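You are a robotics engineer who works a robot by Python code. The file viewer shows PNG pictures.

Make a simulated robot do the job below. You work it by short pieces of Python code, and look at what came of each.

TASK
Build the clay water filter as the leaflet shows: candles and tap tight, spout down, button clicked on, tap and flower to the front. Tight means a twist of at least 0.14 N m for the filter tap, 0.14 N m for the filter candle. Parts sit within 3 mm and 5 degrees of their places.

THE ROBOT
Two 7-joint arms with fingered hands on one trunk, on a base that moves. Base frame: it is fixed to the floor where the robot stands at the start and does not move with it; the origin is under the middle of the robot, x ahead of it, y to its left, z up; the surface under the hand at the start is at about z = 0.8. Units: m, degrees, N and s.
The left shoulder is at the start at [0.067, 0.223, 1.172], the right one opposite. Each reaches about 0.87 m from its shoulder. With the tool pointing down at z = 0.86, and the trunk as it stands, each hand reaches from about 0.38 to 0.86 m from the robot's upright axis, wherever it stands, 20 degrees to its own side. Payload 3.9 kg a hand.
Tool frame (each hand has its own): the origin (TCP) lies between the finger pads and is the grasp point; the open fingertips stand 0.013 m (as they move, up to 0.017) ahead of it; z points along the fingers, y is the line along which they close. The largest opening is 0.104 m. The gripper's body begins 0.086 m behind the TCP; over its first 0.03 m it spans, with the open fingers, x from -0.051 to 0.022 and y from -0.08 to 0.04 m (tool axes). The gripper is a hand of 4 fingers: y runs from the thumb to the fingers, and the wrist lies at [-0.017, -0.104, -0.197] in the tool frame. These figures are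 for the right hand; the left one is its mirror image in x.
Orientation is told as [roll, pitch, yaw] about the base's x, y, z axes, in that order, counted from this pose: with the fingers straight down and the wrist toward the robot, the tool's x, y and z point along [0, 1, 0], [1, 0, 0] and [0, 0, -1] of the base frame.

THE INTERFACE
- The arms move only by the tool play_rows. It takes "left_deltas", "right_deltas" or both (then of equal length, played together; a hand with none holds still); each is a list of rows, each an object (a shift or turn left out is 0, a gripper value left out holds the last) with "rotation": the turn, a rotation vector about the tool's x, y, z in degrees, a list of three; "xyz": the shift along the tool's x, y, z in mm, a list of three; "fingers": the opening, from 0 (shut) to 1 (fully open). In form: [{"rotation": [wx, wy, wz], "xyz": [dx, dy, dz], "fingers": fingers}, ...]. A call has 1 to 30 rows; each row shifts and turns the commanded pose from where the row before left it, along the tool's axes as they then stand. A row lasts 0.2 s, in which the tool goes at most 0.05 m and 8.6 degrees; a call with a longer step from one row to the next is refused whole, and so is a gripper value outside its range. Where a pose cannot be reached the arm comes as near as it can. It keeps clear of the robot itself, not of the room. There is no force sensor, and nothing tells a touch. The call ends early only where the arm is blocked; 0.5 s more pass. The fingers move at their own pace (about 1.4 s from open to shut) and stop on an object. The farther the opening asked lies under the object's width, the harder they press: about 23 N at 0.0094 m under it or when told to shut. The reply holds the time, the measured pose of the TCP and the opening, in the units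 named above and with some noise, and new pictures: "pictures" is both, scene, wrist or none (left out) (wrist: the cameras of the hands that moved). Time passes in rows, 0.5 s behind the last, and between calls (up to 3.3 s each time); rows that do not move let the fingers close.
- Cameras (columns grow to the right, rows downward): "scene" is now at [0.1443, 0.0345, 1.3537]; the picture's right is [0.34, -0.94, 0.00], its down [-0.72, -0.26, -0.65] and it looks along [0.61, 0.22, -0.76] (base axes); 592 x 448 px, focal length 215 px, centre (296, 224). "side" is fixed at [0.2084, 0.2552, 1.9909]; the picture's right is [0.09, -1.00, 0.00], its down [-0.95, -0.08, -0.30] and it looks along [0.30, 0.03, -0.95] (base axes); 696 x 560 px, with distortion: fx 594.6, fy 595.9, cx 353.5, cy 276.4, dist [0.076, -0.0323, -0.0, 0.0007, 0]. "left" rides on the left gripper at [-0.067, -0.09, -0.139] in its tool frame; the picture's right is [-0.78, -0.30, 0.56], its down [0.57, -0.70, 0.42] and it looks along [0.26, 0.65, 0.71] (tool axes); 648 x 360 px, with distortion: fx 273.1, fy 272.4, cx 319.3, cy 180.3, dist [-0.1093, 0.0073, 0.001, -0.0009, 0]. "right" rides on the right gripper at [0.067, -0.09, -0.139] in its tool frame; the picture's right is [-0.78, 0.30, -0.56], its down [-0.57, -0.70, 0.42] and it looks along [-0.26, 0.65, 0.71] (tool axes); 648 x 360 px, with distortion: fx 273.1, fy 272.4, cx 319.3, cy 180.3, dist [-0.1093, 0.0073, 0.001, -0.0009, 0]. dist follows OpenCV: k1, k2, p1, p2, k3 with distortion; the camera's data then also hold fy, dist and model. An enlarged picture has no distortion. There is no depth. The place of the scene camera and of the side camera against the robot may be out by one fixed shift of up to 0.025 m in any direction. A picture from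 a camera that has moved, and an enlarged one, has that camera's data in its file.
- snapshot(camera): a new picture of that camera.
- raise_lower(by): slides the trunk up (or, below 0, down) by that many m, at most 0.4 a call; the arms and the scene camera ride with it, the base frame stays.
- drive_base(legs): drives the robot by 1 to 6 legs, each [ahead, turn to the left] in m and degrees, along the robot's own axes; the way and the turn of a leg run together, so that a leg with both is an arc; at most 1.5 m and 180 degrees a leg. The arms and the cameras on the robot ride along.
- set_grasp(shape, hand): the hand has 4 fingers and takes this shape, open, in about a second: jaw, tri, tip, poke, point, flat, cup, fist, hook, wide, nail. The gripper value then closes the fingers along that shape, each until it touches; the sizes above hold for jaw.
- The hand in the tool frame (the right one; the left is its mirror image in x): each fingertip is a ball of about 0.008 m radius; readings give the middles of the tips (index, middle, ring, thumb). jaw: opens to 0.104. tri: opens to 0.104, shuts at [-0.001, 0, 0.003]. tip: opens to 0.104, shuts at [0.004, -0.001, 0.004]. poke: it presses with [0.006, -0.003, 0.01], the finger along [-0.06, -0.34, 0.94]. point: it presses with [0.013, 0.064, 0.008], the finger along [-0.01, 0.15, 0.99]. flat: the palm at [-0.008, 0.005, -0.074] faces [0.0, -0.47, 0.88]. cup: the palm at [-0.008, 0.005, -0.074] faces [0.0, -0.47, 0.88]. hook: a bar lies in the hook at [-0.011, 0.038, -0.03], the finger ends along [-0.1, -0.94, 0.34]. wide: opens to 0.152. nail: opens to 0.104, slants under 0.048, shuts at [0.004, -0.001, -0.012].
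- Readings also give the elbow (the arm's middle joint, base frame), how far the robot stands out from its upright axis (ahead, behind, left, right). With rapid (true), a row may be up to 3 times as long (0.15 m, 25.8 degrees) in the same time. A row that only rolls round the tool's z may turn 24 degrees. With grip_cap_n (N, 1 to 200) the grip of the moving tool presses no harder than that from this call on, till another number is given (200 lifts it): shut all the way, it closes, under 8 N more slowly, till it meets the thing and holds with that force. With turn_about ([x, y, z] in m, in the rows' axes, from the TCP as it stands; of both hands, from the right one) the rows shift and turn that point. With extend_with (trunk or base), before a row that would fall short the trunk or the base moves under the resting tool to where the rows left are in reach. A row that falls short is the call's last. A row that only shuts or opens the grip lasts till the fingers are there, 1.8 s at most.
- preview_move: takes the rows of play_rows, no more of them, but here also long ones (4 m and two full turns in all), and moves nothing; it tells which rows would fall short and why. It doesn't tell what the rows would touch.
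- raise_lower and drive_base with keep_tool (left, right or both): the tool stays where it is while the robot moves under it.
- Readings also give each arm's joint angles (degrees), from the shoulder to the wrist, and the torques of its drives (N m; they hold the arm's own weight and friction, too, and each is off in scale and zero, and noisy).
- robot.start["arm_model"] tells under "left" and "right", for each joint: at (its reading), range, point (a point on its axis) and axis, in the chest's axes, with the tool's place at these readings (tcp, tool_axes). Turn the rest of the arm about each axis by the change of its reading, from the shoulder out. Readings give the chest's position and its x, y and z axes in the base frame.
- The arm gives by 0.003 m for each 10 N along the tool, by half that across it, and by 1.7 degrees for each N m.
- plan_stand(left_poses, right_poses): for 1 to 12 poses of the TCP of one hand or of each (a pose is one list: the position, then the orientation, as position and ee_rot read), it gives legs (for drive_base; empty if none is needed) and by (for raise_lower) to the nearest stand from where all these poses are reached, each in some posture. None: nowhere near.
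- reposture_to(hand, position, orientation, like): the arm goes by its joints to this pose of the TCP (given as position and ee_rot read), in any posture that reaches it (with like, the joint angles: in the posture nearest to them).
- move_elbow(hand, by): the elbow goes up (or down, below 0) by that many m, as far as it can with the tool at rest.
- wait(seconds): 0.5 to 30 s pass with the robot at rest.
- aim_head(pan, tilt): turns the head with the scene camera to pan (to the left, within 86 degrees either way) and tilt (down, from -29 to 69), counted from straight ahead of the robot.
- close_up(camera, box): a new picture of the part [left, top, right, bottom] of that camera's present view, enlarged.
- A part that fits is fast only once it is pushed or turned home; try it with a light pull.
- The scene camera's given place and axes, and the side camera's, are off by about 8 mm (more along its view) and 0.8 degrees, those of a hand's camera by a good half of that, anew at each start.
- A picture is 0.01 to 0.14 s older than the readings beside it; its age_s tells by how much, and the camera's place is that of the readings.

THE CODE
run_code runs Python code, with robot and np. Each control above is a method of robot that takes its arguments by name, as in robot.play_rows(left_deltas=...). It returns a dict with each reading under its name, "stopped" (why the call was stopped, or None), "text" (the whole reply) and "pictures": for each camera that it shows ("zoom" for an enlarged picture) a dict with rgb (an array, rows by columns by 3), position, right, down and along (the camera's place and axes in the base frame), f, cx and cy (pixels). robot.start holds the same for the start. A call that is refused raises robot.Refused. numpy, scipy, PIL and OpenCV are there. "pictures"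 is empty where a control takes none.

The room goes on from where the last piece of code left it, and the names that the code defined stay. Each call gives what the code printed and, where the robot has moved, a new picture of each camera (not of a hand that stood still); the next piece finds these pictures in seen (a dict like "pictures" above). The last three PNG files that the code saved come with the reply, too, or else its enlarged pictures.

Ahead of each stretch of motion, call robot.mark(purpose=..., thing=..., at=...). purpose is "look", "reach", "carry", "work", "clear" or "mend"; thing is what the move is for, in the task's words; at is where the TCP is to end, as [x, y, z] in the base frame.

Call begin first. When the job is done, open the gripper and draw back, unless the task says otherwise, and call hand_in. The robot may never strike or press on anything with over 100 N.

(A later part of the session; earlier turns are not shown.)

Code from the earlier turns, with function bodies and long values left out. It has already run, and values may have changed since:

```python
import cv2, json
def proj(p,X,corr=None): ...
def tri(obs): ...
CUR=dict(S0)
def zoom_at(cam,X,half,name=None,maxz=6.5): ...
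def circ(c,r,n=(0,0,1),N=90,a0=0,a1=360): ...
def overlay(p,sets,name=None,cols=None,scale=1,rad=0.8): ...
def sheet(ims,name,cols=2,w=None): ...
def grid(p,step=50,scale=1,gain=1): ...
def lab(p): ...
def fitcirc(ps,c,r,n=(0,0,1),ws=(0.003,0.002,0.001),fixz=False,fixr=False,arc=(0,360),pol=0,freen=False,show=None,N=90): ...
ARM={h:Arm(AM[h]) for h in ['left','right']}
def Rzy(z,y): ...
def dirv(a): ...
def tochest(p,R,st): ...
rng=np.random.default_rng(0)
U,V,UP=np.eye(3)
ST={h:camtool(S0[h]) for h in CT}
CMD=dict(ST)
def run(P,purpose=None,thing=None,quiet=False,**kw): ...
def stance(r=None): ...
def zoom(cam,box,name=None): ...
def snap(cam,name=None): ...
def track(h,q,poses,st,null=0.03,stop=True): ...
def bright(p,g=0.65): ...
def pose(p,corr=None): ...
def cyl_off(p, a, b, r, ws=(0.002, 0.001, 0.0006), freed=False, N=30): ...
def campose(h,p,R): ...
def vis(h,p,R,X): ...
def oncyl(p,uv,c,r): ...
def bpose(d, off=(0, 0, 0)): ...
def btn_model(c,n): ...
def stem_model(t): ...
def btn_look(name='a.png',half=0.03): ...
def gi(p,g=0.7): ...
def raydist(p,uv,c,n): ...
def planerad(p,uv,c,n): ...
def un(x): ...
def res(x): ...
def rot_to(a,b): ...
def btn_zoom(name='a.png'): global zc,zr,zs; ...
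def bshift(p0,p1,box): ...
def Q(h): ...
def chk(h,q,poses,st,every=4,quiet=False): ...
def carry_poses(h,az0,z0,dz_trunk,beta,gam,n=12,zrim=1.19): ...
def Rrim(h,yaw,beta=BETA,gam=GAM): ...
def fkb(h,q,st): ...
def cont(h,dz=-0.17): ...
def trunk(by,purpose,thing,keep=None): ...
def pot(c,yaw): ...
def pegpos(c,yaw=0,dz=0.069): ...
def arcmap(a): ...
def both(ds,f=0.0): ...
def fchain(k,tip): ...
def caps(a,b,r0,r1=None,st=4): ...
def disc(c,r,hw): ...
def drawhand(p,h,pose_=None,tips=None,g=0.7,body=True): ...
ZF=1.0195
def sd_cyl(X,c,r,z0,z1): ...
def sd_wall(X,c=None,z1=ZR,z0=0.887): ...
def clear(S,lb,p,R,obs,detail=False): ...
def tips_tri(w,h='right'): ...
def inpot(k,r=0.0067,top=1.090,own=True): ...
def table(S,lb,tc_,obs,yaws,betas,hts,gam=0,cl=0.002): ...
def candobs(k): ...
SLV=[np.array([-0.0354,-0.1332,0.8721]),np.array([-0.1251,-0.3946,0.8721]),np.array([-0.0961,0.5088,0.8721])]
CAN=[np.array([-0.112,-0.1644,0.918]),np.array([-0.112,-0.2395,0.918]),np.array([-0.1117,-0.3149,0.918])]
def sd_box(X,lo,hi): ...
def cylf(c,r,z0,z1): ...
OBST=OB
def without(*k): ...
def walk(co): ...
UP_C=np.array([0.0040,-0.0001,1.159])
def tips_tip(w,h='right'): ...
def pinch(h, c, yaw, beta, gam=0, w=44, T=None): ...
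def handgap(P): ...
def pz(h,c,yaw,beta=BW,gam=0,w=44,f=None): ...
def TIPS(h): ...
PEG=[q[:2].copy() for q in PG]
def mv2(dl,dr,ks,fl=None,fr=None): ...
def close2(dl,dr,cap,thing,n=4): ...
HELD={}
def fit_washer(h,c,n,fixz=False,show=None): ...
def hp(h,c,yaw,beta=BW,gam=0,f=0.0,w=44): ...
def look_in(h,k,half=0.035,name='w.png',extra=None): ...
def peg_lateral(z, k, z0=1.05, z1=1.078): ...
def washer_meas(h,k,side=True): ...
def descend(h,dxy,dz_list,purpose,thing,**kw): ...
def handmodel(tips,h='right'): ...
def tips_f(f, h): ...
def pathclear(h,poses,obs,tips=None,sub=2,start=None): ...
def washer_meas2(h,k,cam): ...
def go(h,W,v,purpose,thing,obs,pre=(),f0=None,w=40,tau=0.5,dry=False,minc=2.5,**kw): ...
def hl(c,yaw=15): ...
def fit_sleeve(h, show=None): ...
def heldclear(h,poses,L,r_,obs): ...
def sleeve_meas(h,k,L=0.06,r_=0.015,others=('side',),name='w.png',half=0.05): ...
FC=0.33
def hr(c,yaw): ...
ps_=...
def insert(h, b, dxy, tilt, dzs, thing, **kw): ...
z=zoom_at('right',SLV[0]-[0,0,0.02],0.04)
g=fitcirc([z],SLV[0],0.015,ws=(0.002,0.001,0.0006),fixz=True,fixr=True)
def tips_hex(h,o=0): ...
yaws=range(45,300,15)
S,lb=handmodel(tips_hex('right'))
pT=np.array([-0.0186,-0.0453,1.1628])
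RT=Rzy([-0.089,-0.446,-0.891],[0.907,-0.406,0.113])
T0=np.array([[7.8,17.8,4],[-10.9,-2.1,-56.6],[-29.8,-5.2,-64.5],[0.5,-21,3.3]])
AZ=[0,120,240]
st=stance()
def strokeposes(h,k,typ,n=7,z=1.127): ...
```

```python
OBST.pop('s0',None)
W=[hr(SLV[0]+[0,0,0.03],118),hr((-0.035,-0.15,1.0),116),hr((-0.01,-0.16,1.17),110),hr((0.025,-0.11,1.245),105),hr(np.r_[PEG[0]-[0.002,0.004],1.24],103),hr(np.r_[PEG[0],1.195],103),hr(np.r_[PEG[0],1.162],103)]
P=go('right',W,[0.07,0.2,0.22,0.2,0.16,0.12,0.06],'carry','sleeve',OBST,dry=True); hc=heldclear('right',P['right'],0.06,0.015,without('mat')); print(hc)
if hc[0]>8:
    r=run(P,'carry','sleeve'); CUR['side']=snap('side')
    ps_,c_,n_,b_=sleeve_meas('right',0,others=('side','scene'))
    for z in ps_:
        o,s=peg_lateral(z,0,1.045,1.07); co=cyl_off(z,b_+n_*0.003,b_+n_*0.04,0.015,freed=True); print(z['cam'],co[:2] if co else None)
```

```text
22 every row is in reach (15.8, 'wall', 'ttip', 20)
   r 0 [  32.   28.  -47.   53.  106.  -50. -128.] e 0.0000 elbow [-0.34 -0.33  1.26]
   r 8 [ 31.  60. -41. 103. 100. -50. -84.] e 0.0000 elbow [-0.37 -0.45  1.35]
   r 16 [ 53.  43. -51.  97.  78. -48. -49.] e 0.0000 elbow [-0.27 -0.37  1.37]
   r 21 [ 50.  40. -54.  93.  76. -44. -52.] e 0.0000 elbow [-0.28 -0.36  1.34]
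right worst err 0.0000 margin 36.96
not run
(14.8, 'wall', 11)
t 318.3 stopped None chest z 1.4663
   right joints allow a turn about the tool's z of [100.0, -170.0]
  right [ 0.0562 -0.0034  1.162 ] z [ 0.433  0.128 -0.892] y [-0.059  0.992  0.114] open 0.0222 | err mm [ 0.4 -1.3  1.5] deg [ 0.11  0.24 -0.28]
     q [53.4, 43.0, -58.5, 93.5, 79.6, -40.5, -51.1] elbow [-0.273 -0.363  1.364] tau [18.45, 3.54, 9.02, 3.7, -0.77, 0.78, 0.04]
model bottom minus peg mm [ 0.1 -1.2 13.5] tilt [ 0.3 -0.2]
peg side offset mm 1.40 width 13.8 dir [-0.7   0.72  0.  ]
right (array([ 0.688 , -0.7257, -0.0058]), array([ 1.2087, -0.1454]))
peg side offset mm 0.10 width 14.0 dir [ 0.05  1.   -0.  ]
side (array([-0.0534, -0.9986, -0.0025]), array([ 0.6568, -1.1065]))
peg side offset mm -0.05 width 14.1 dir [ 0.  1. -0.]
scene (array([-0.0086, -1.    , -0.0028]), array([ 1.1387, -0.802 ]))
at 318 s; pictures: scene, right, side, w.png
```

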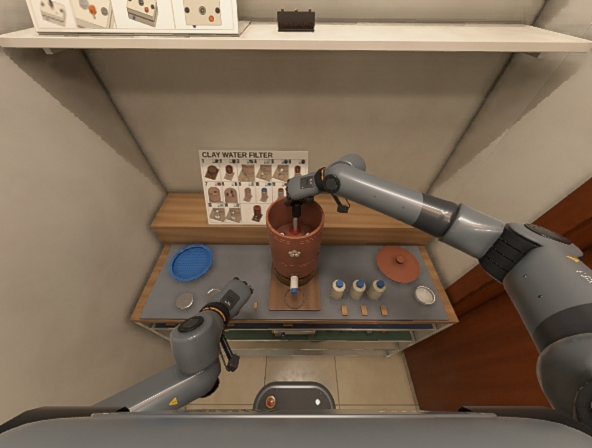

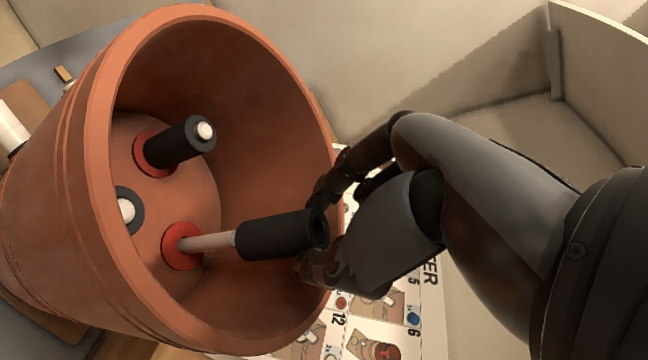

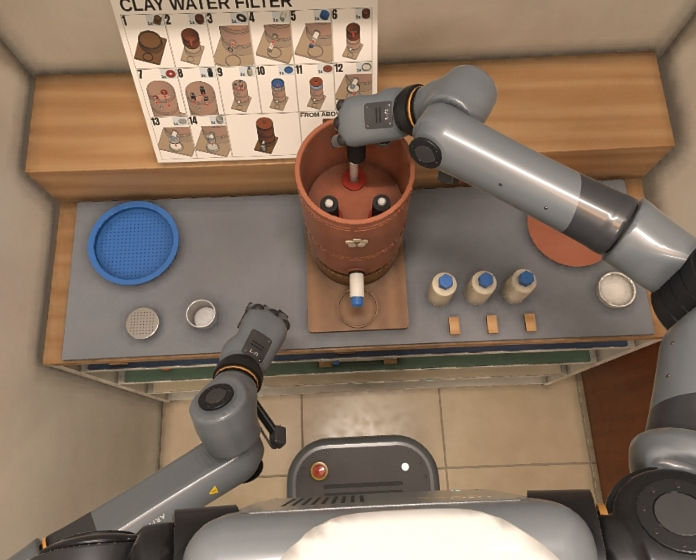

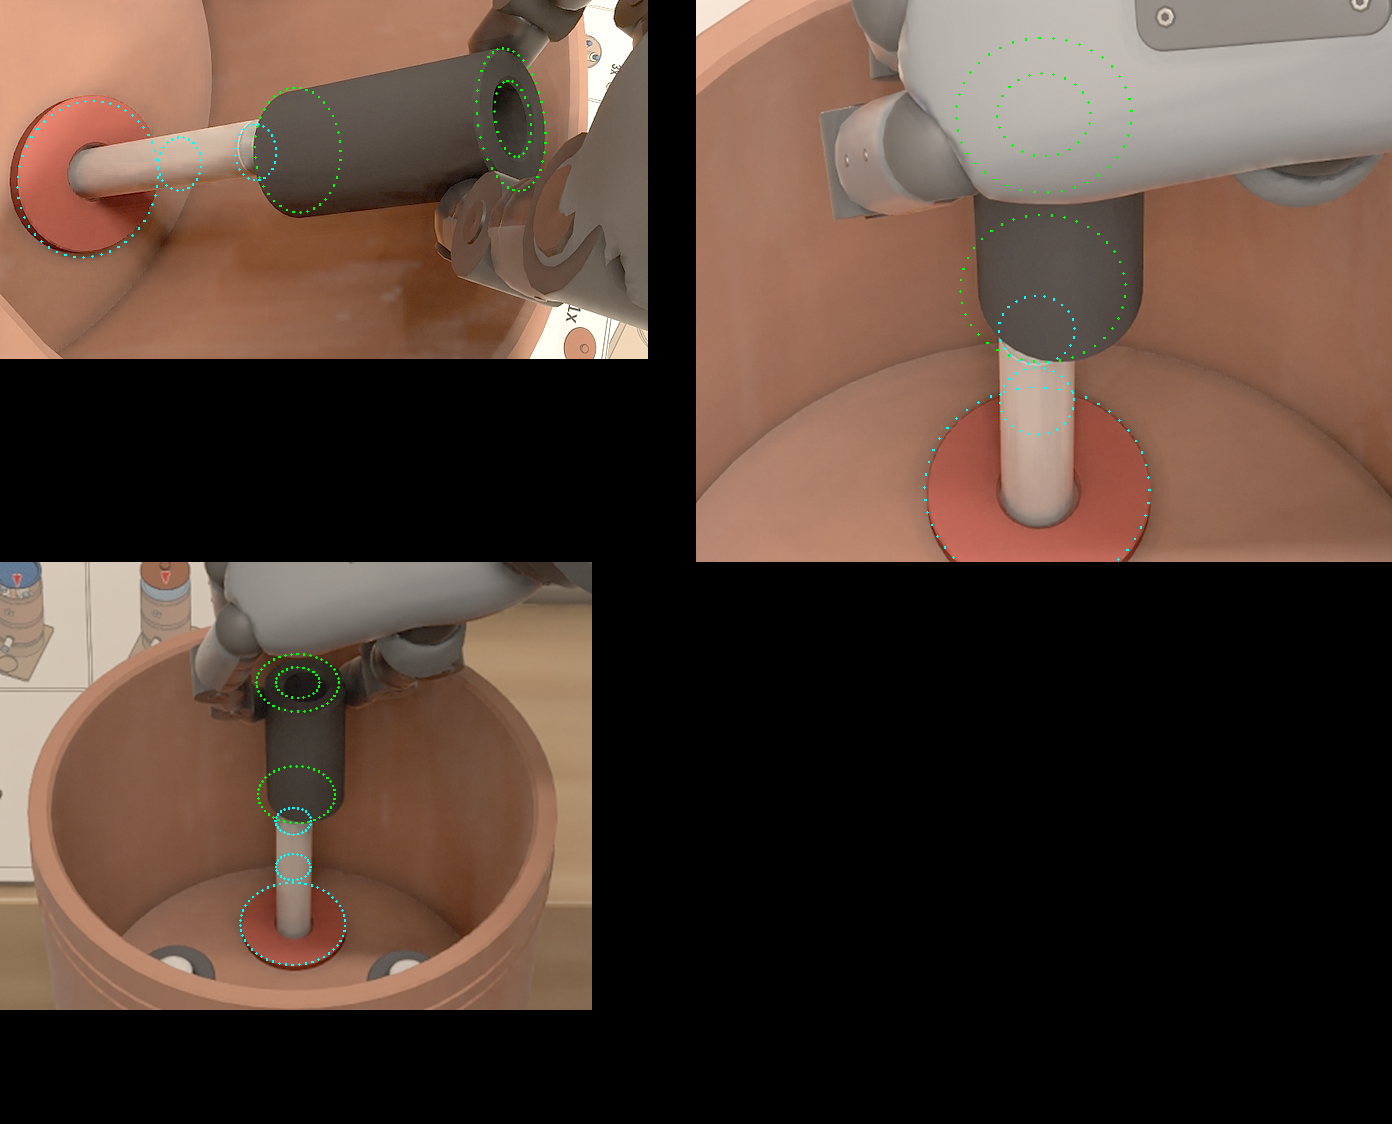

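```python
bC=CMD['right'][0]+CMD['right'][1]@(HELD['right'][0]-HELD['right'][1]*0.06)
r=insert('right',bC,(-0.5,3.7),(-1.1,1.0),[0.5,2.5,6,9],'sleeve')
CUR['side']=snap('side'); pp,R=ST['right']; b_=np.r_[PEG[0],1.094]
for cm in ('right','side','scene'):
    z=zoom_at(cm,b_,0.04,maxz=9); o,s=peg_lateral(z,0,1.04,1.06); co=cyl_off(z,b_+[0,0,0.002],b_+[0,0,0.03],0.015,ws=(0.004,0.002,0.001,0.0006),freed=True); print(cm,'sleeve minus peg along',co[0].round(2),(co[1]-o*1000*(s@co[0])).round(2))
```

```text
clearance (17.2, 'wall', 'ttip', 0)
t 319.4 stopped None chest z 1.4663
   right joints allow a turn about the tool's z of [100.0, -160.0]
  right [ 0.0575 -0.0008  1.1536] z [ 0.419  0.141 -0.897] y [-0.057  0.99   0.129] open 0.0222 | err mm [ 1.1 -1.4  2.1] deg [-0.1   0.   -0.27]
     q [53.0, 41.9, -58.3, 91.9, 81.1, -40.1, -52.6] elbow [-0.27  -0.361  1.358] tau [18.92, 3.47, 8.66, 3.69, -0.7, 0.73, 0.07]
   tips [[7.8, 17.7, 4.2], [-10.9, -2.1, -57.3], [-30.1, -4.3, -64.4], [0.4, -21.5, 3.0]]
peg side offset mm 0.40 width 14.2 dir [-0.7   0.71  0.  ]
right sleeve minus peg along [ 0.7  -0.71  0.  ] [0.09 0.36]
peg side offset mm -0.00 width 14.0 dir [ 0.05  1.   -0.  ]
side sleeve minus peg along [-0.05 -1.    0.  ] [0.86 0.92]
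peg side offset mm -0.10 width 14.2 dir [ 0.  1. -0.]
scene sleeve minus peg along [-0. -1.  0.] [0.89 0.94]
at 319 s; pictures: scene, right, side, 1025_zoom.png, 1026_zoom.png, 1027_zoom.png
```

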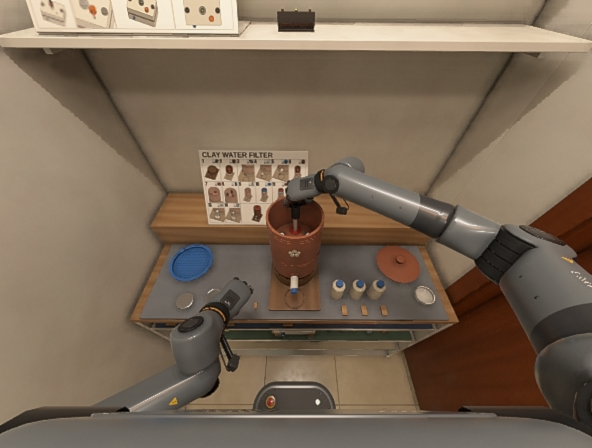

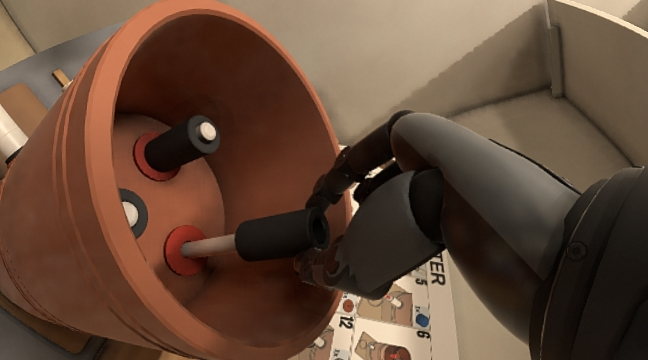

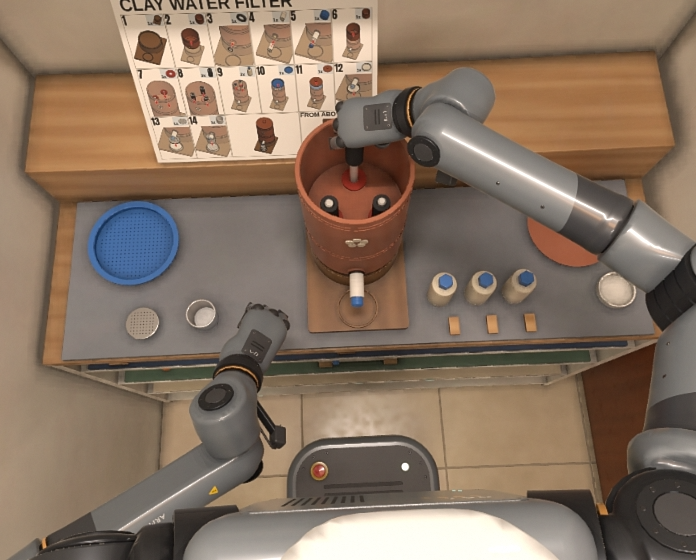

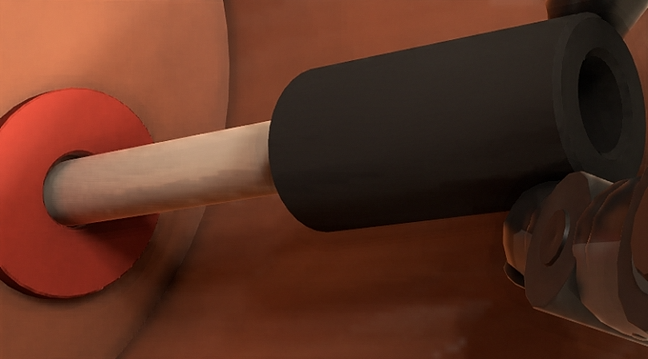

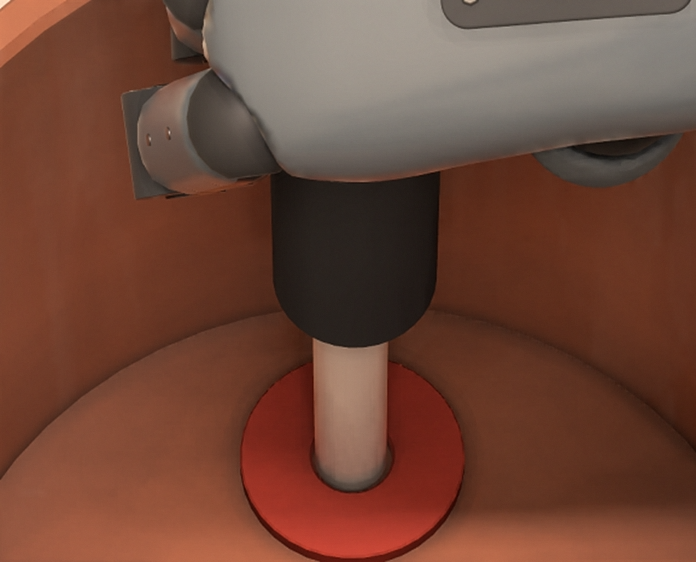

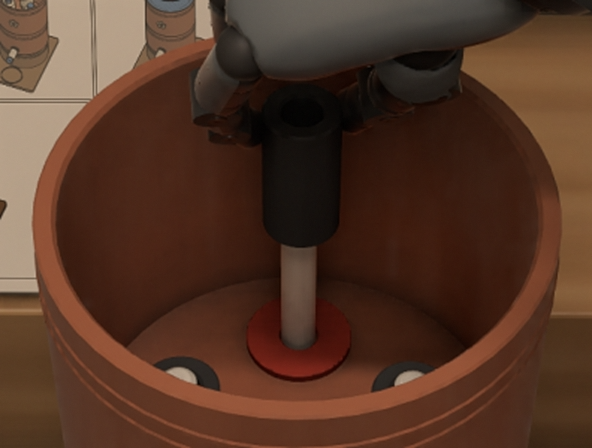

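```python
r=insert('right',bC,(0.4,0.7),(0,0),[1.5,4,7,11,17,25,34,43,52,60,66,69.3,70.8],'sleeve')
CUR['side']=snap('side')
overlay(bright(zoom_at('scene',np.r_[PEG[0],1.06],0.03,maxz=10),0.5),[circ(np.r_[PEG[0],ZF+0.064],0.015,N=40),circ(np.r_[PEG[0],ZF+0.004],0.015,N=40),circ(np.r_[PEG[0],1.09],0.0046,N=20)],'w.png')
S,lb=handmodel(tips_f(0.33,'right'))
for j in range(3):
    for b,g_ in ((27,6),(-14,9)):
        print(j,b,[(y,)+min(clear(S,lb,*pinch('right',CAN[j]+[0,0,dz-0.005],y,b,g_,T=tips_hex('right')),without('h%d'%j,'c%d'%j),True) for dz in (0,0.02,0.05,0.1))[:2] for y in (-30,30,90,150)],'own body',clear(S,lb,*pinch('right',CAN[j]-[0,0,0.005],30,b,g_,T=tips_hex('right')),{'c':OBST['c%d'%j]},True))
```

```text
clearance (5.3, 'wall', 'rPIP', 7)
t 322.3 stopped None chest z 1.4663
   right joints allow a turn about the tool's z of [80.0, -170.0]
  right [0.0571 0.0022 1.0825] z [ 0.42   0.141 -0.897] y [-0.057  0.99   0.129] open 0.0223 | err mm [0.3 0.9 1.8] deg [-0.09 -0.02 -0.32]
     q [49.2, 36.4, -60.3, 83.5, 81.6, -35.7, -60.4] elbow [-0.276 -0.337  1.328] tau [18.65, 3.44, 8.15, 4.23, -0.69, 0.52, 0.13]
   tips [[7.8, 17.7, 4.2], [-10.9, -2.1, -57.3], [-30.1, -4.3, -64.4], [-1.3, -21.5, 2.1]]
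0 27 [(-30, np.float64(-5.2), 'wall'), (30, np.float64(39.1), 'c1'), (90, np.float64(22.8), 'c1'), (150, np.float64(31.3), 'h1')] own body (np.float64(2.9), 'c', 'itip')
0 -14 [(-30, np.float64(13.9), 'h1'), (30, np.float64(30.0), 'h1'), (90, np.float64(24.1), 'c1'), (150, np.float64(12.7), 'wall')] own body (np.float64(0.9), 'c', 'itip')
1 27 [(-30, np.float64(25.7), 'wall'), (30, np.float64(35.0), 'h0'), (90, np.float64(15.9), 'c0'), (150, np.float64(31.6), 'h2')] own body (np.float64(2.9), 'c', 'itip')
1 -14 [(-30, np.float64(14.1), 'h2'), (30, np.float64(30.2), 'h2'), (90, np.float64(14.3), 'h0'), (150, np.float64(13.9), 'h0')] own body (np.float64(0.9), 'c', 'itip')
2 27 [(-30, np.float64(31.6), 'h1'), (30, np.float64(35.3), 'h1'), (90, np.float64(16.2), 'c1'), (150, np.float64(37.2), 'c1')] own body (np.float64(2.9), 'c', 'itip')
2 -14 [(-30, np.float64(37.5), 'c1'), (30, np.float64(39.0), 'c1'), (90, np.float64(14.7), 'h1'), (150, np.float64(14.1), 'h1')] own body (np.float64(0.9), 'c', 'itip')
at 322 s; pictures: scene, right, side, w.png
```

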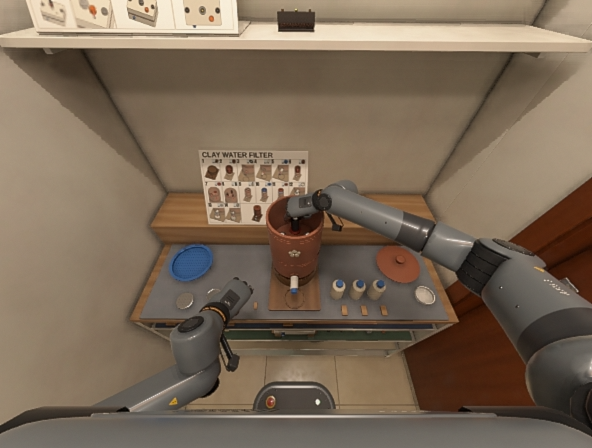

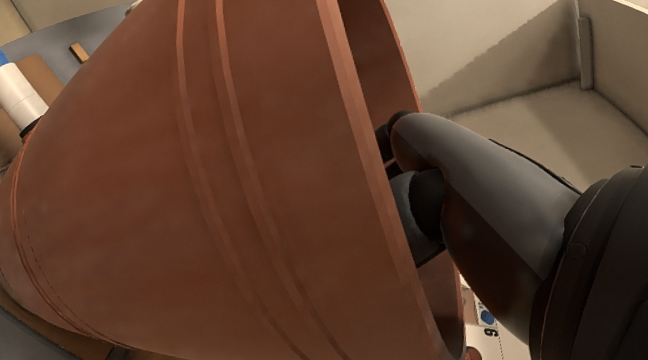

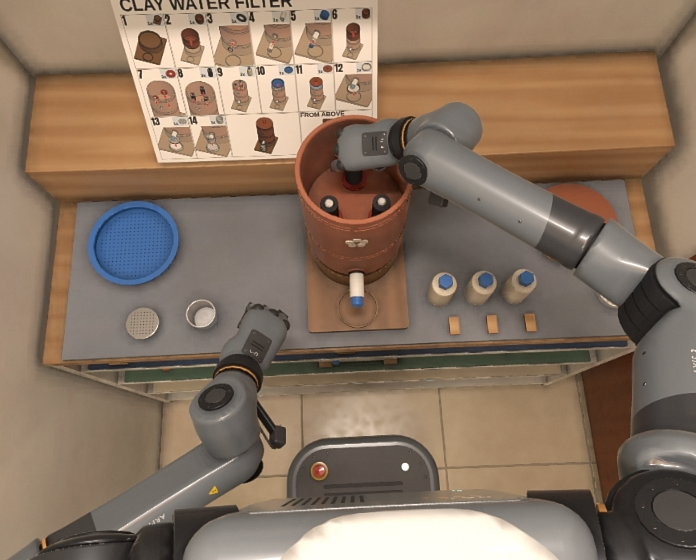

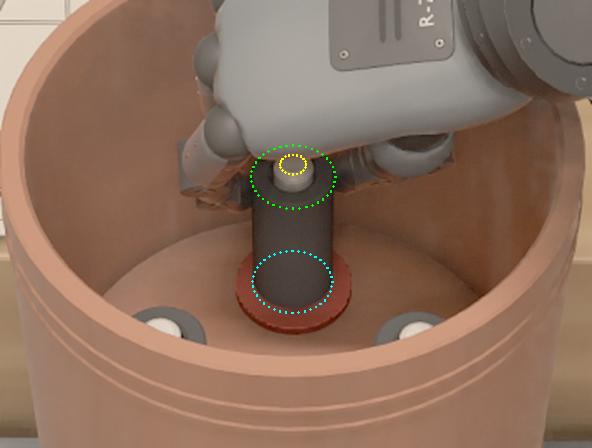

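```python
TH=tips_hex('right')
def cz(c,yaw,b=27,g_=6,f=None): return (*pinch('right',c,yaw,b,g_,T=TH),f)
pr_,Rr=CMD['right']; GC=CAN[0]-[0,0,0.0062]
W=[(pr_+[0,0,0.055],Rr,FC),cz((0.05,-0.006,1.197),103,f=FC),cz((-0.02,-0.15,1.19),98,f=FC),cz((-0.10,-0.18,1.06),91,f=FC),cz(GC+[0,0,0.035],90,f=FC),cz(GC+[0,0,0.001],90,f=FC)]
P=go('right',W,[0.09,0.15,0.2,0.22,0.16,0.06],'reach','candle',without('h0','c0'),pre=(FC,FC),f0=FC)
def hexpts(c,ang,n=UP,r=0.0138,dz=0):
    Rn=rot_to(UP,np.array(n)/np.linalg.norm(n)); V_=[np.array(c)+Rn@(r*dirv(ang+60*i)-[0,0,dz]) for i in range(7)]
    return np.vstack([np.linspace(V_[i],V_[i+1],10,endpoint=False) for i in range(6)])
def candle_model(c,ang,n=UP):
    n=np.array(n); return np.vstack([hexpts(c,ang,n),hexpts(c,ang,n,dz=0.016),circ(c-n*0.0185,0.022,n,60),circ(c-n*0.1064,0.022,n,60)])
CUR['side']=snap('side')
z=zoom_at('right',CAN[0]-[0,0,0.01],0.035); z2=zoom_at('side',np.r_[UP_C[:2],1.08],0.06)
print((ST['right'][0]+TIPS('right')[[0,3]]@ST['right'][1].T/1000).round(4).tolist())
sheet([overlay(bright(z,0.8),[candle_model(CAN[0],0)]),overlay(bright(z2,0.6),[circ(np.r_[q,ZF+0.064],0.015,N=40) for q in PEG]+[np.vstack([circ(np.r_[q,1.09],0.0046,N=16) for q in PEG])])],'w.png')
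```

```text
24 every row is in reach (3.9, 'wall', 'rPIP', 0)
right worst err 0.0000 margin 19.96
t 328.2 stopped None chest z 1.4666
   right joints allow a turn about the tool's z of [60.0, -240.0]
  right [-0.1091 -0.162   0.919 ] z [ 0.452 -0.051 -0.89 ] y [0.178 0.983 0.034] open 0.0318 | err mm [0.7 0.7 0.6] deg [ 0.17  0.09 -0.01]
     q [11.7, 52.4, -60.5, 99.3, 35.0, -15.0, -33.9] elbow [-0.449 -0.432  1.279] tau [9.92, 4.85, 5.59, 5.58, -0.7, 0.73, -0.06]
[[8.9, 24.1, 4.9], [-12.2, -3.9, -46.0], [-29.6, -7.7, -54.8], [-1.2, -25.9, 2.7]]
[[-0.1104, -0.137, 0.9114], [-0.1114, -0.1878, 0.9162]]
at 328 s; pictures: scene, right, side, w.png
```

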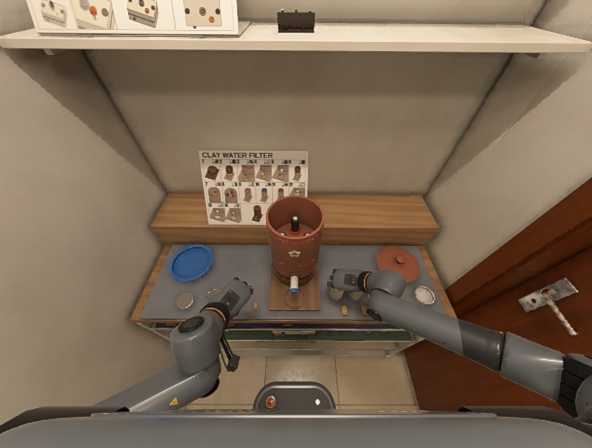

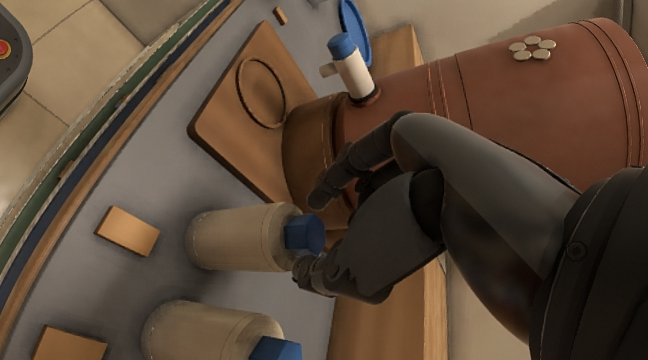

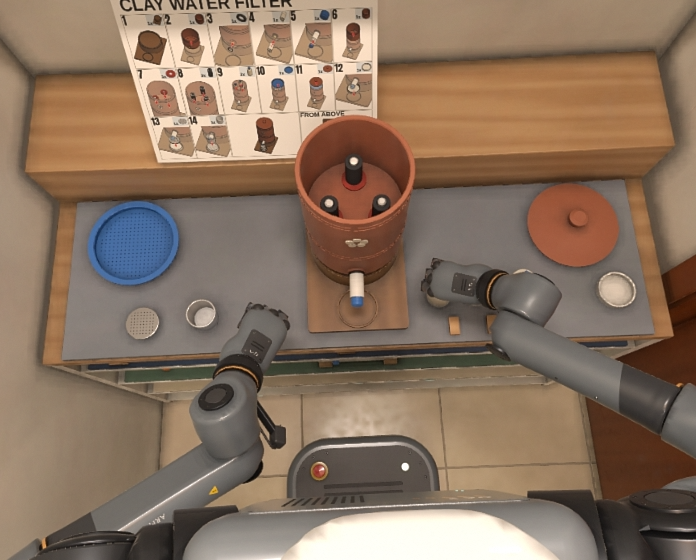

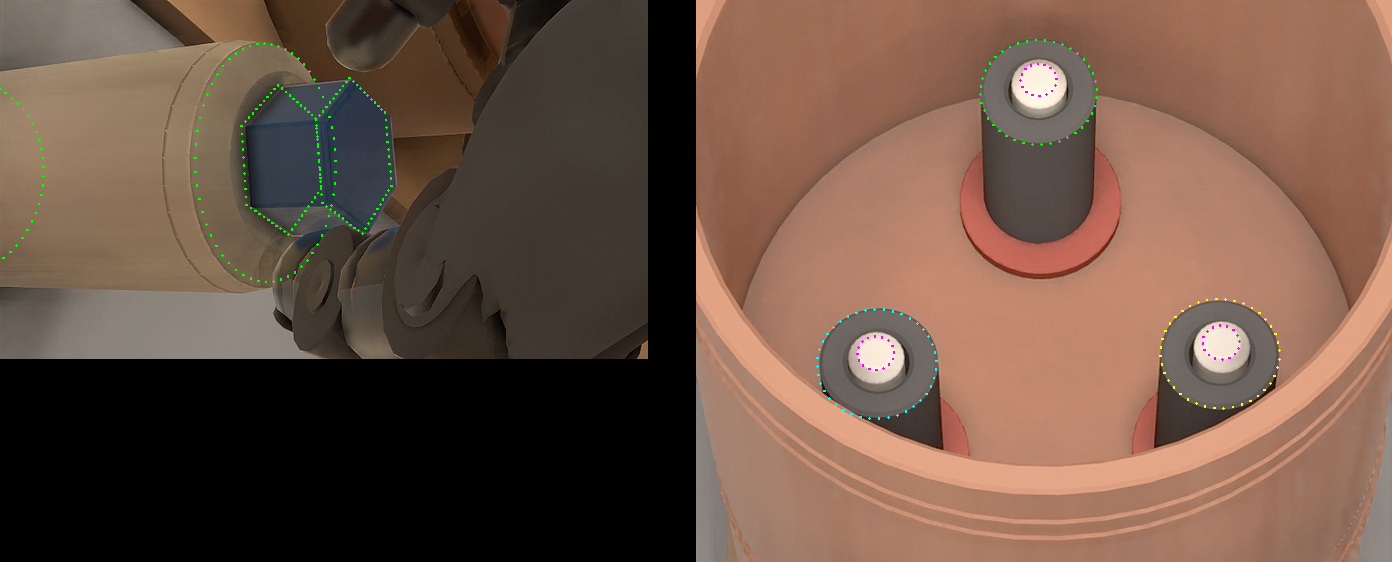

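```python
r=close2(None,(-0.7,-0.7,-0.4),14,'candle')
def fit_hex(z,c,ang,n=UP,show=None,free=('s','d','a'),ws=(7,4,2.5)):
    # shift of the hexagon's top across the view (two ways) and its turn, by edge search
    R,t=pose(z); L=lab(z); gx,gy=np.gradient(L,axis=1),np.gradient(L,axis=0); gm=np.sqrt(((gx*[1,1.5,1.5])**2+(gy*[1,1.5,1.5])**2).sum(-1)).astype(np.float32); H,W_=gm.shape
    def pts(x): cc=c+R[:,0]*x[0]+R[:,1]*x[1]; return cc,np.vstack([hexpts(cc,ang+x[2]*1000,n,dz=0.0005),hexpts(cc,ang+x[2]*1000,n,dz=0.016)])
    def sc(x,G_): uv=proj(z,pts(x)[1]).astype(np.float32); return np.tanh(cv2.remap(G_,uv[None,:,0],uv[None,:,1],cv2.INTER_LINEAR)[0]/3).mean()
    G_=cv2.GaussianBlur(gm,(0,0),1.5); g_=np.arange(-0.003,0.0031,0.0005)
    x=np.array(max(((a,b,d) for a in g_ for b in g_ for d in np.arange(-0.008,0.0081,0.004)),key=lambda x:sc(x,G_)))
    G_=cv2.GaussianBlur(gm,(0,0),0.9); from scipy.optimize import minimize
    o=minimize(lambda x:-sc(x*0.001,G_),x*1000,method='Nelder-Mead',options=dict(initial_simplex=x*1000+np.vstack([np.zeros(3),np.diag([0.3,0.3,2])]),xatol=0.02)); x=o.x*0.001
    return pts(x)[0],ang+x[2]*1000,-o.fun
z=zoom_at('right',CAN[0]-[0,0,0.01],0.03); c_,a_,q_=fit_hex(z,CAN[0],0); print(c_,a_,q_)
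HELD['right']=(ST['right'][1].T@(c_-ST['right'][0]),ST['right'][1].T@UP); print(HELD['right'])
z2=zoom_at('right',CAN[0]-[0,0,0.05],0.06); print(cyl_off(z2,c_-[0,0,0.1],c_-[0,0,0.025],0.023,freed=True)[:2])
sheet([overlay(bright(p,0.8),[candle_model(c_,a_)]) for p in (z,z2)],'w.png')
```

```text
t 330.5 stopped None chest z 1.4666
   right joints allow a turn about the tool's z of [60.0, -240.0]
  right [-0.11   -0.1622  0.9196] z [ 0.453 -0.052 -0.89 ] y [0.179 0.983 0.034] open 0.0198 | err mm [0.5 1.3 1.6] deg [ 0.17  0.01 -0.06]
     q [11.4, 52.5, -60.3, 99.6, 34.8, -15.1, -33.9] elbow [-0.445 -0.435  1.278] tau [9.23, 4.56, 6.19, 6.67, -0.93, 0.83, 0.16]
[[7.8, 16.9, 5.4], [-11.1, -3.4, -55.6], [-30.0, -5.7, -62.5], [-0.7, -20.5, 3.4]] [[-0.1114, -0.1445, 0.9118], [-0.1115, -0.1826, 0.9162]]
[-0.1109 -0.1638  0.9207] 3.3675288274620714 0.7388216853141785
(array([-0.    , -0.0018, -0.0013]), array([-0.4551,  0.0343, -0.8898]))
(array([ 0.4443, -0.8959,  0.    ]), array([ 1.9808, -0.0715]))
at 331 s; pictures: scene, right, side, w.png
```

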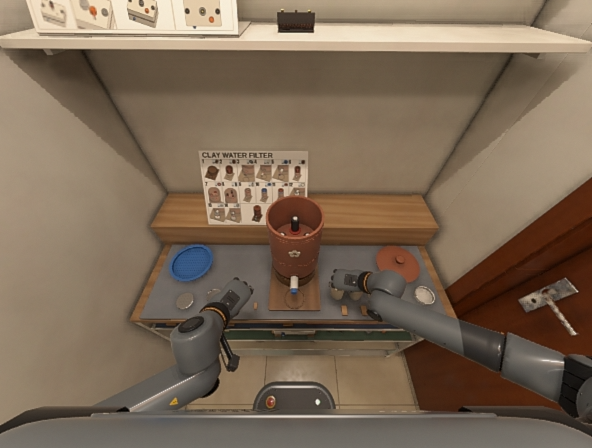

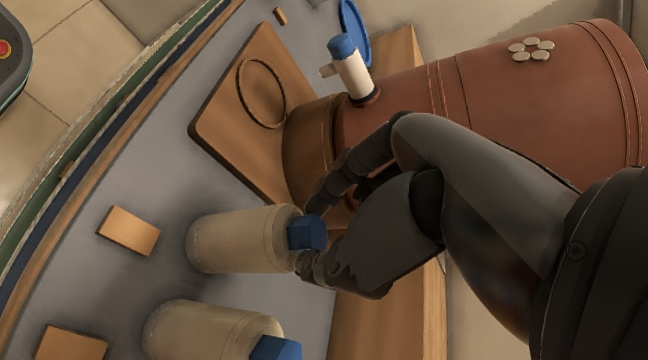

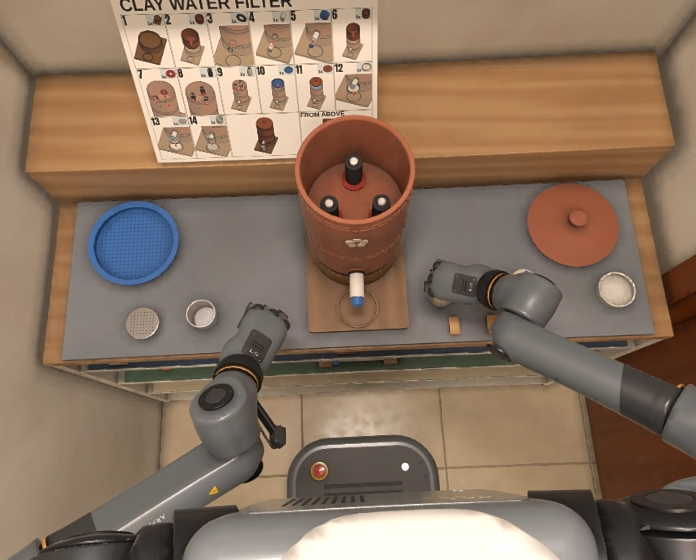

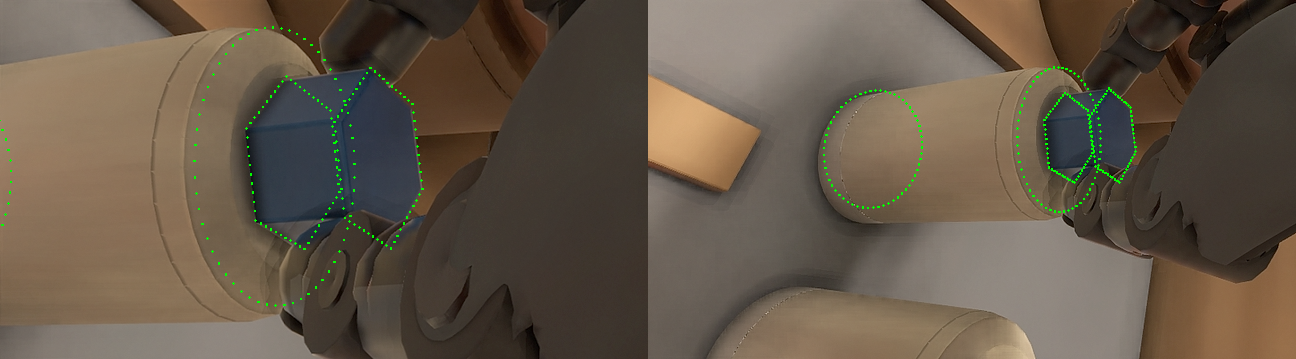

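```python
def candle_model(c,ang,n=UP):
    n=np.array(n); return np.vstack([hexpts(c,ang,n),hexpts(c,ang,n,dz=0.016),circ(c-n*0.0195,0.023,n,60),circ(c-n*0.104,0.023,n,60)])
HELD['right']=(HELD['right'][0]+[0,0,0.0005],HELD['right'][1])
def hc_(c,yaw,b=27,g_=6):
    R=pinch('right',[0,0,0],yaw,b,g_,T=TH)[1]; return np.array(c)-R@HELD['right'][0],R,0.0
for k in ('c0','h0'): OBST.pop(k,None)
W=[hc_(CAN[0]+[0,0,0.03],90),hc_((-0.10,-0.165,1.06),93),hc_((-0.03,-0.16,1.22),100),hc_((0.015,-0.12,1.292),104),hc_(np.r_[PEG[0]-[0.003,0.005],1.288],108),hc_(np.r_[PEG[0],1.245],122),hc_(np.r_[PEG[0],1.206],135)]
P=go('right',W,[0.07,0.2,0.22,0.2,0.14,0.12,0.07],'carry','candle',OBST,dry=True); hc=heldclear('right',P['right'],0.1064,0.023,without('mat')); print(hc)
if hc[0]>6:
    r=run(P,'carry','candle'); CUR['side']=snap('side')
def candle_meas(k,cams=('right','side','scene'),name='w.png',zs_=(1.035,1.07)):
    pp,R=ST['right']; c_=pp+R@HELD['right'][0]; n_=R@HELD['right'][1]; b_=c_-n_*0.1064; print('model bottom minus peg mm',((b_-np.r_[PEG[k],1.09])*1000).round(1),'tilt',np.degrees(n_[:2]).round(1)); ims=[]; A_=[]; B_=[]
    for cm in cams:
        z=zoom_at(cm,b_+[0,0,0.015],0.065,maxz=8); a0=np.r_[PEG[k],zs_[0]]; a1=np.r_[PEG[k],zs_[1]]
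        so=cyl_off(z,a0,a1,0.015,ws=(0.003,0.0015,0.0008)); a=np.r_[PEG[k],b_[2]+0.008]; b=np.r_[PEG[k],b_[2]+0.075]
        co=cyl_off(z,a,b,0.023,ws=(0.006,0.003,0.0015,0.0008),freed=True); sets=[np.vstack([circ(a0,0.015,N=30),circ(np.r_[PEG[k],1.0835],0.015,N=30)]),candle_model(c_,0,n_)[120:]]
        if so is not None and co is not None:
            e=co[1]-so[1][0]; print(cm,'along',co[0].round(2),'sleeve',so[1][0].round(2),len(so[2]),'candle',co[1].round(2),len(co[2]),'rel',e.round(2)); A_.append(co[0][:2]); B_.append(e); sets.append(np.vstack([so[2],co[2]]))
        ims.append(overlay(bright(z,0.7),sets,cols=['cyan','lime','magenta']))
    sheet(ims,name); X=np.linalg.lstsq(np.array(A_),np.array(B_),rcond=None)[0]; tl=np.degrees((X[:,1]-X[:,0])/67); eb=X[:,0]-(X[:,1]-X[:,0])*8/67; print('bottom offset mm',eb.round(2),'tilt deg',tl.round(2)); return eb,tl,b_
eb,tl,b_=candle_meas(0)
```

```text
23 every row is in reach (27.9, 'c1', 'ttip', 0)
   r 0 [ 11.  52. -60. 100.  34. -16. -34.] e 0.0000 elbow [-0.45 -0.44  1.28]
   r 8 [ 38.  78. -56. 126.  75. -31. -42.] e 0.0000 elbow [-0.39 -0.49  1.43]
   r 16 [ 65.  50. -56.  99.  90. -52. -52.] e 0.0000 elbow [-0.26 -0.38  1.43]
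   r 22 [ 63.  37. -53.  77. 106. -66. -93.] e 0.0000 elbow [-0.24 -0.33  1.39]
right worst err 0.0000 margin 18.47
not run
(10.4, 'wall', 22)
t 335.5 stopped None chest z 1.4693
   right joints allow a turn about the tool's z of [50.0, -120.0]
  right [0.0537 0.0001 1.2067] z [ 0.358  0.283 -0.89 ] y [-0.567  0.823  0.034] open 0.0000 | err mm [ 0.1 -0.7  1.4] deg [ 0.11  0.12 -0.19]
     q [62.5, 36.8, -51.7, 77.1, 105.7, -66.8, -93.5] elbow [-0.239 -0.326  1.397] tau [21.31, 4.92, 7.8, 3.81, -0.23, 0.37, 0.08]
model bottom minus peg mm [ 0.1 -0.7 11. ] tilt [-0.  0.]
right along [ 0.95 -0.32  0.  ] sleeve -1.63 56 candle [-4.5  -0.34] 10 rel [-2.87  1.29]
scene along [-0. -1.  0.] sleeve -0.1 60 candle [-3.8   6.49] 5 rel [-3.7   6.59]
bottom offset mm [-1.88  4.93] tilt deg [ 0.77 -8.8 ]
at 340 s; pictures: scene, right, side, w.png
```

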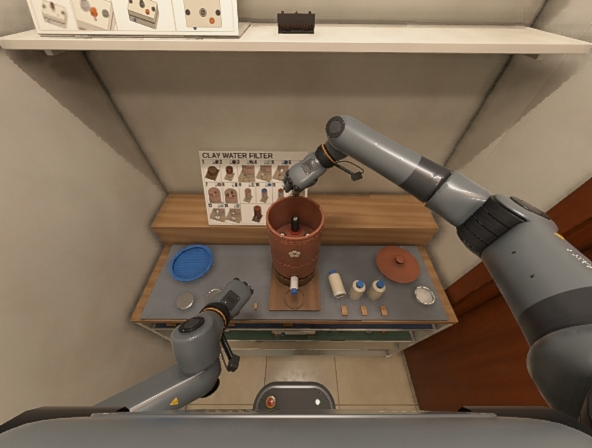

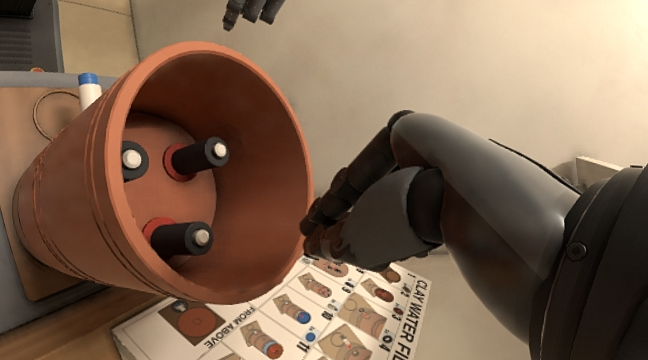

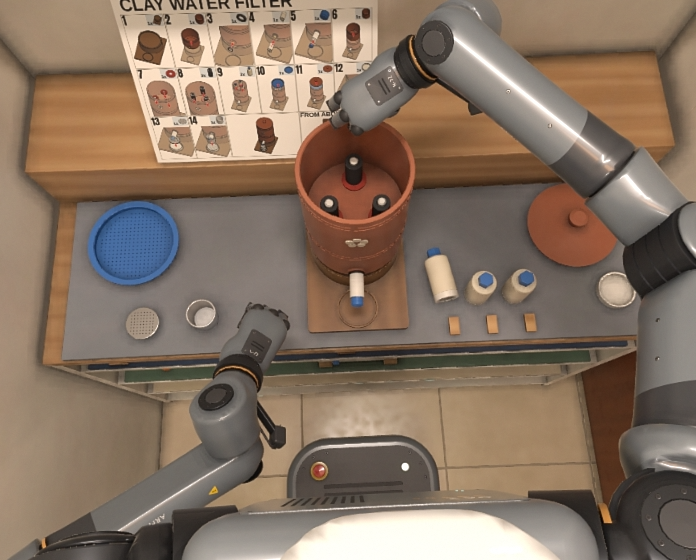

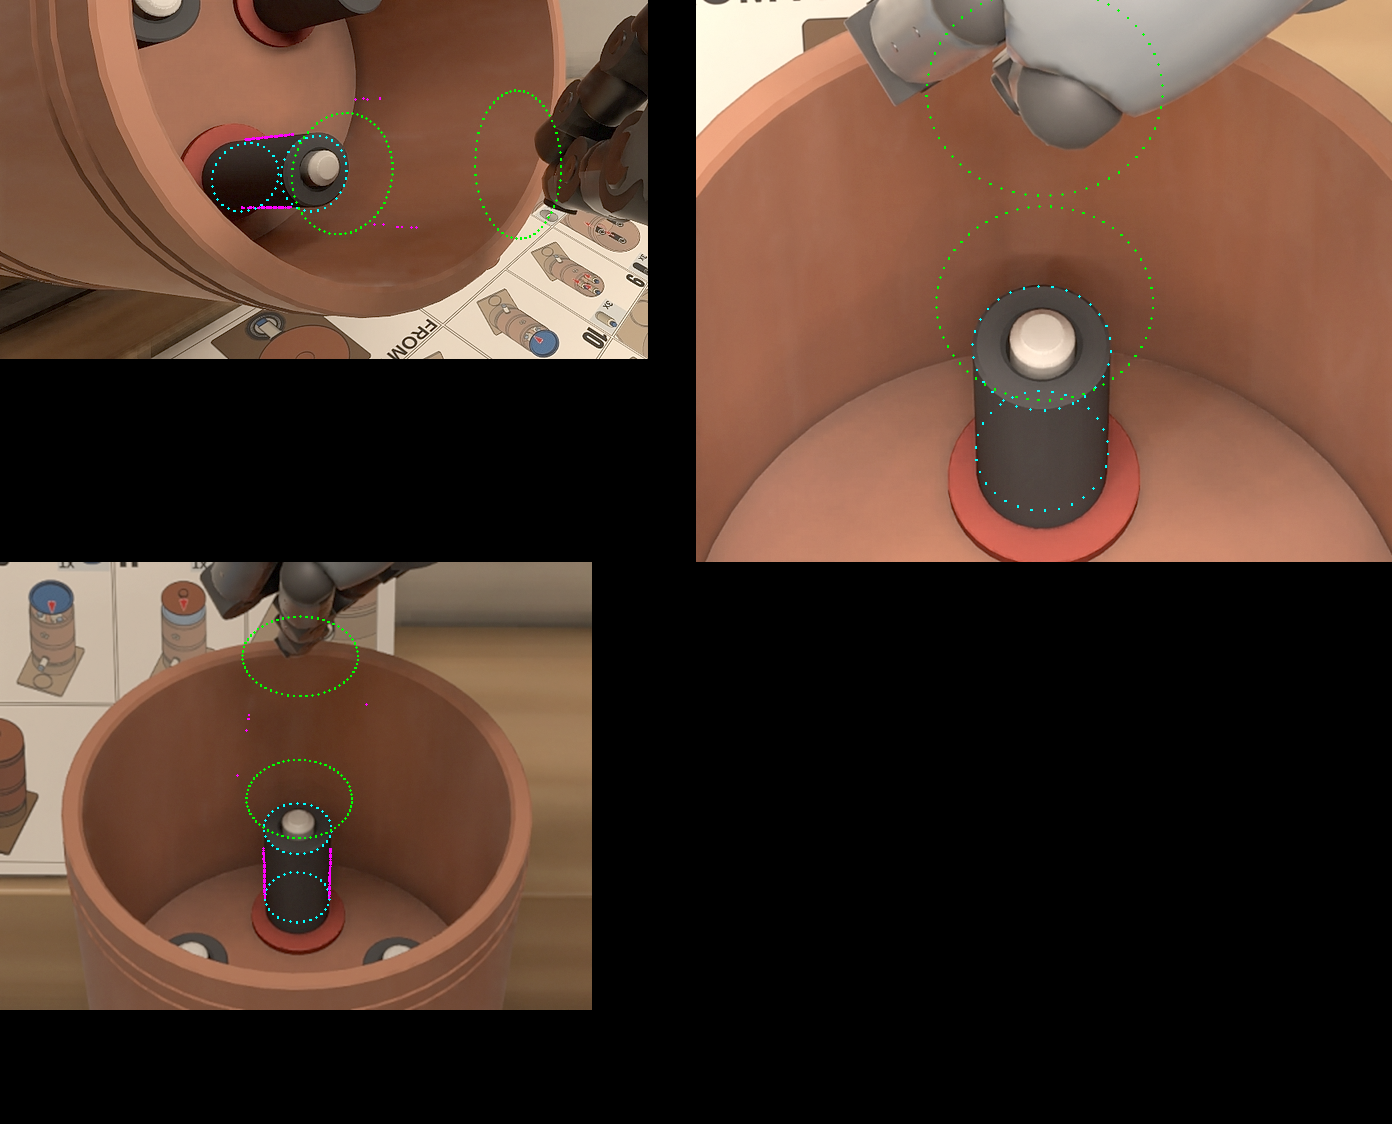

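```python
zA=zoom_at('side',[-0.085,-0.18,0.835],0.075); zB=zoom_at('scene',[-0.085,-0.18,0.835],0.075,maxz=9)
zl_=zoom_at('left',[-0.085,-0.165,0.835],0.075)
sheet([overlay(p,[candle_model(CAN[1],0),candle_model(CAN[2],0)]) for p in (zA,zB,zl_)]+[drawhand(z,'right',(np.array([-0.11,-0.1622,0.9196]),Rzy([0.453,-0.052,-0.89],[0.179,0.983,0.034])),[[7.8,16.9,5.4],[-11.1,-3.4,-55.6],[-30,-5.7,-62.5],[-0.7,-20.5,3.4]],body=False)],'w.png')
grid(zA,50,1.5).save('h.png')
```

```text
at 343 s; pictures: w.png, h.png
```

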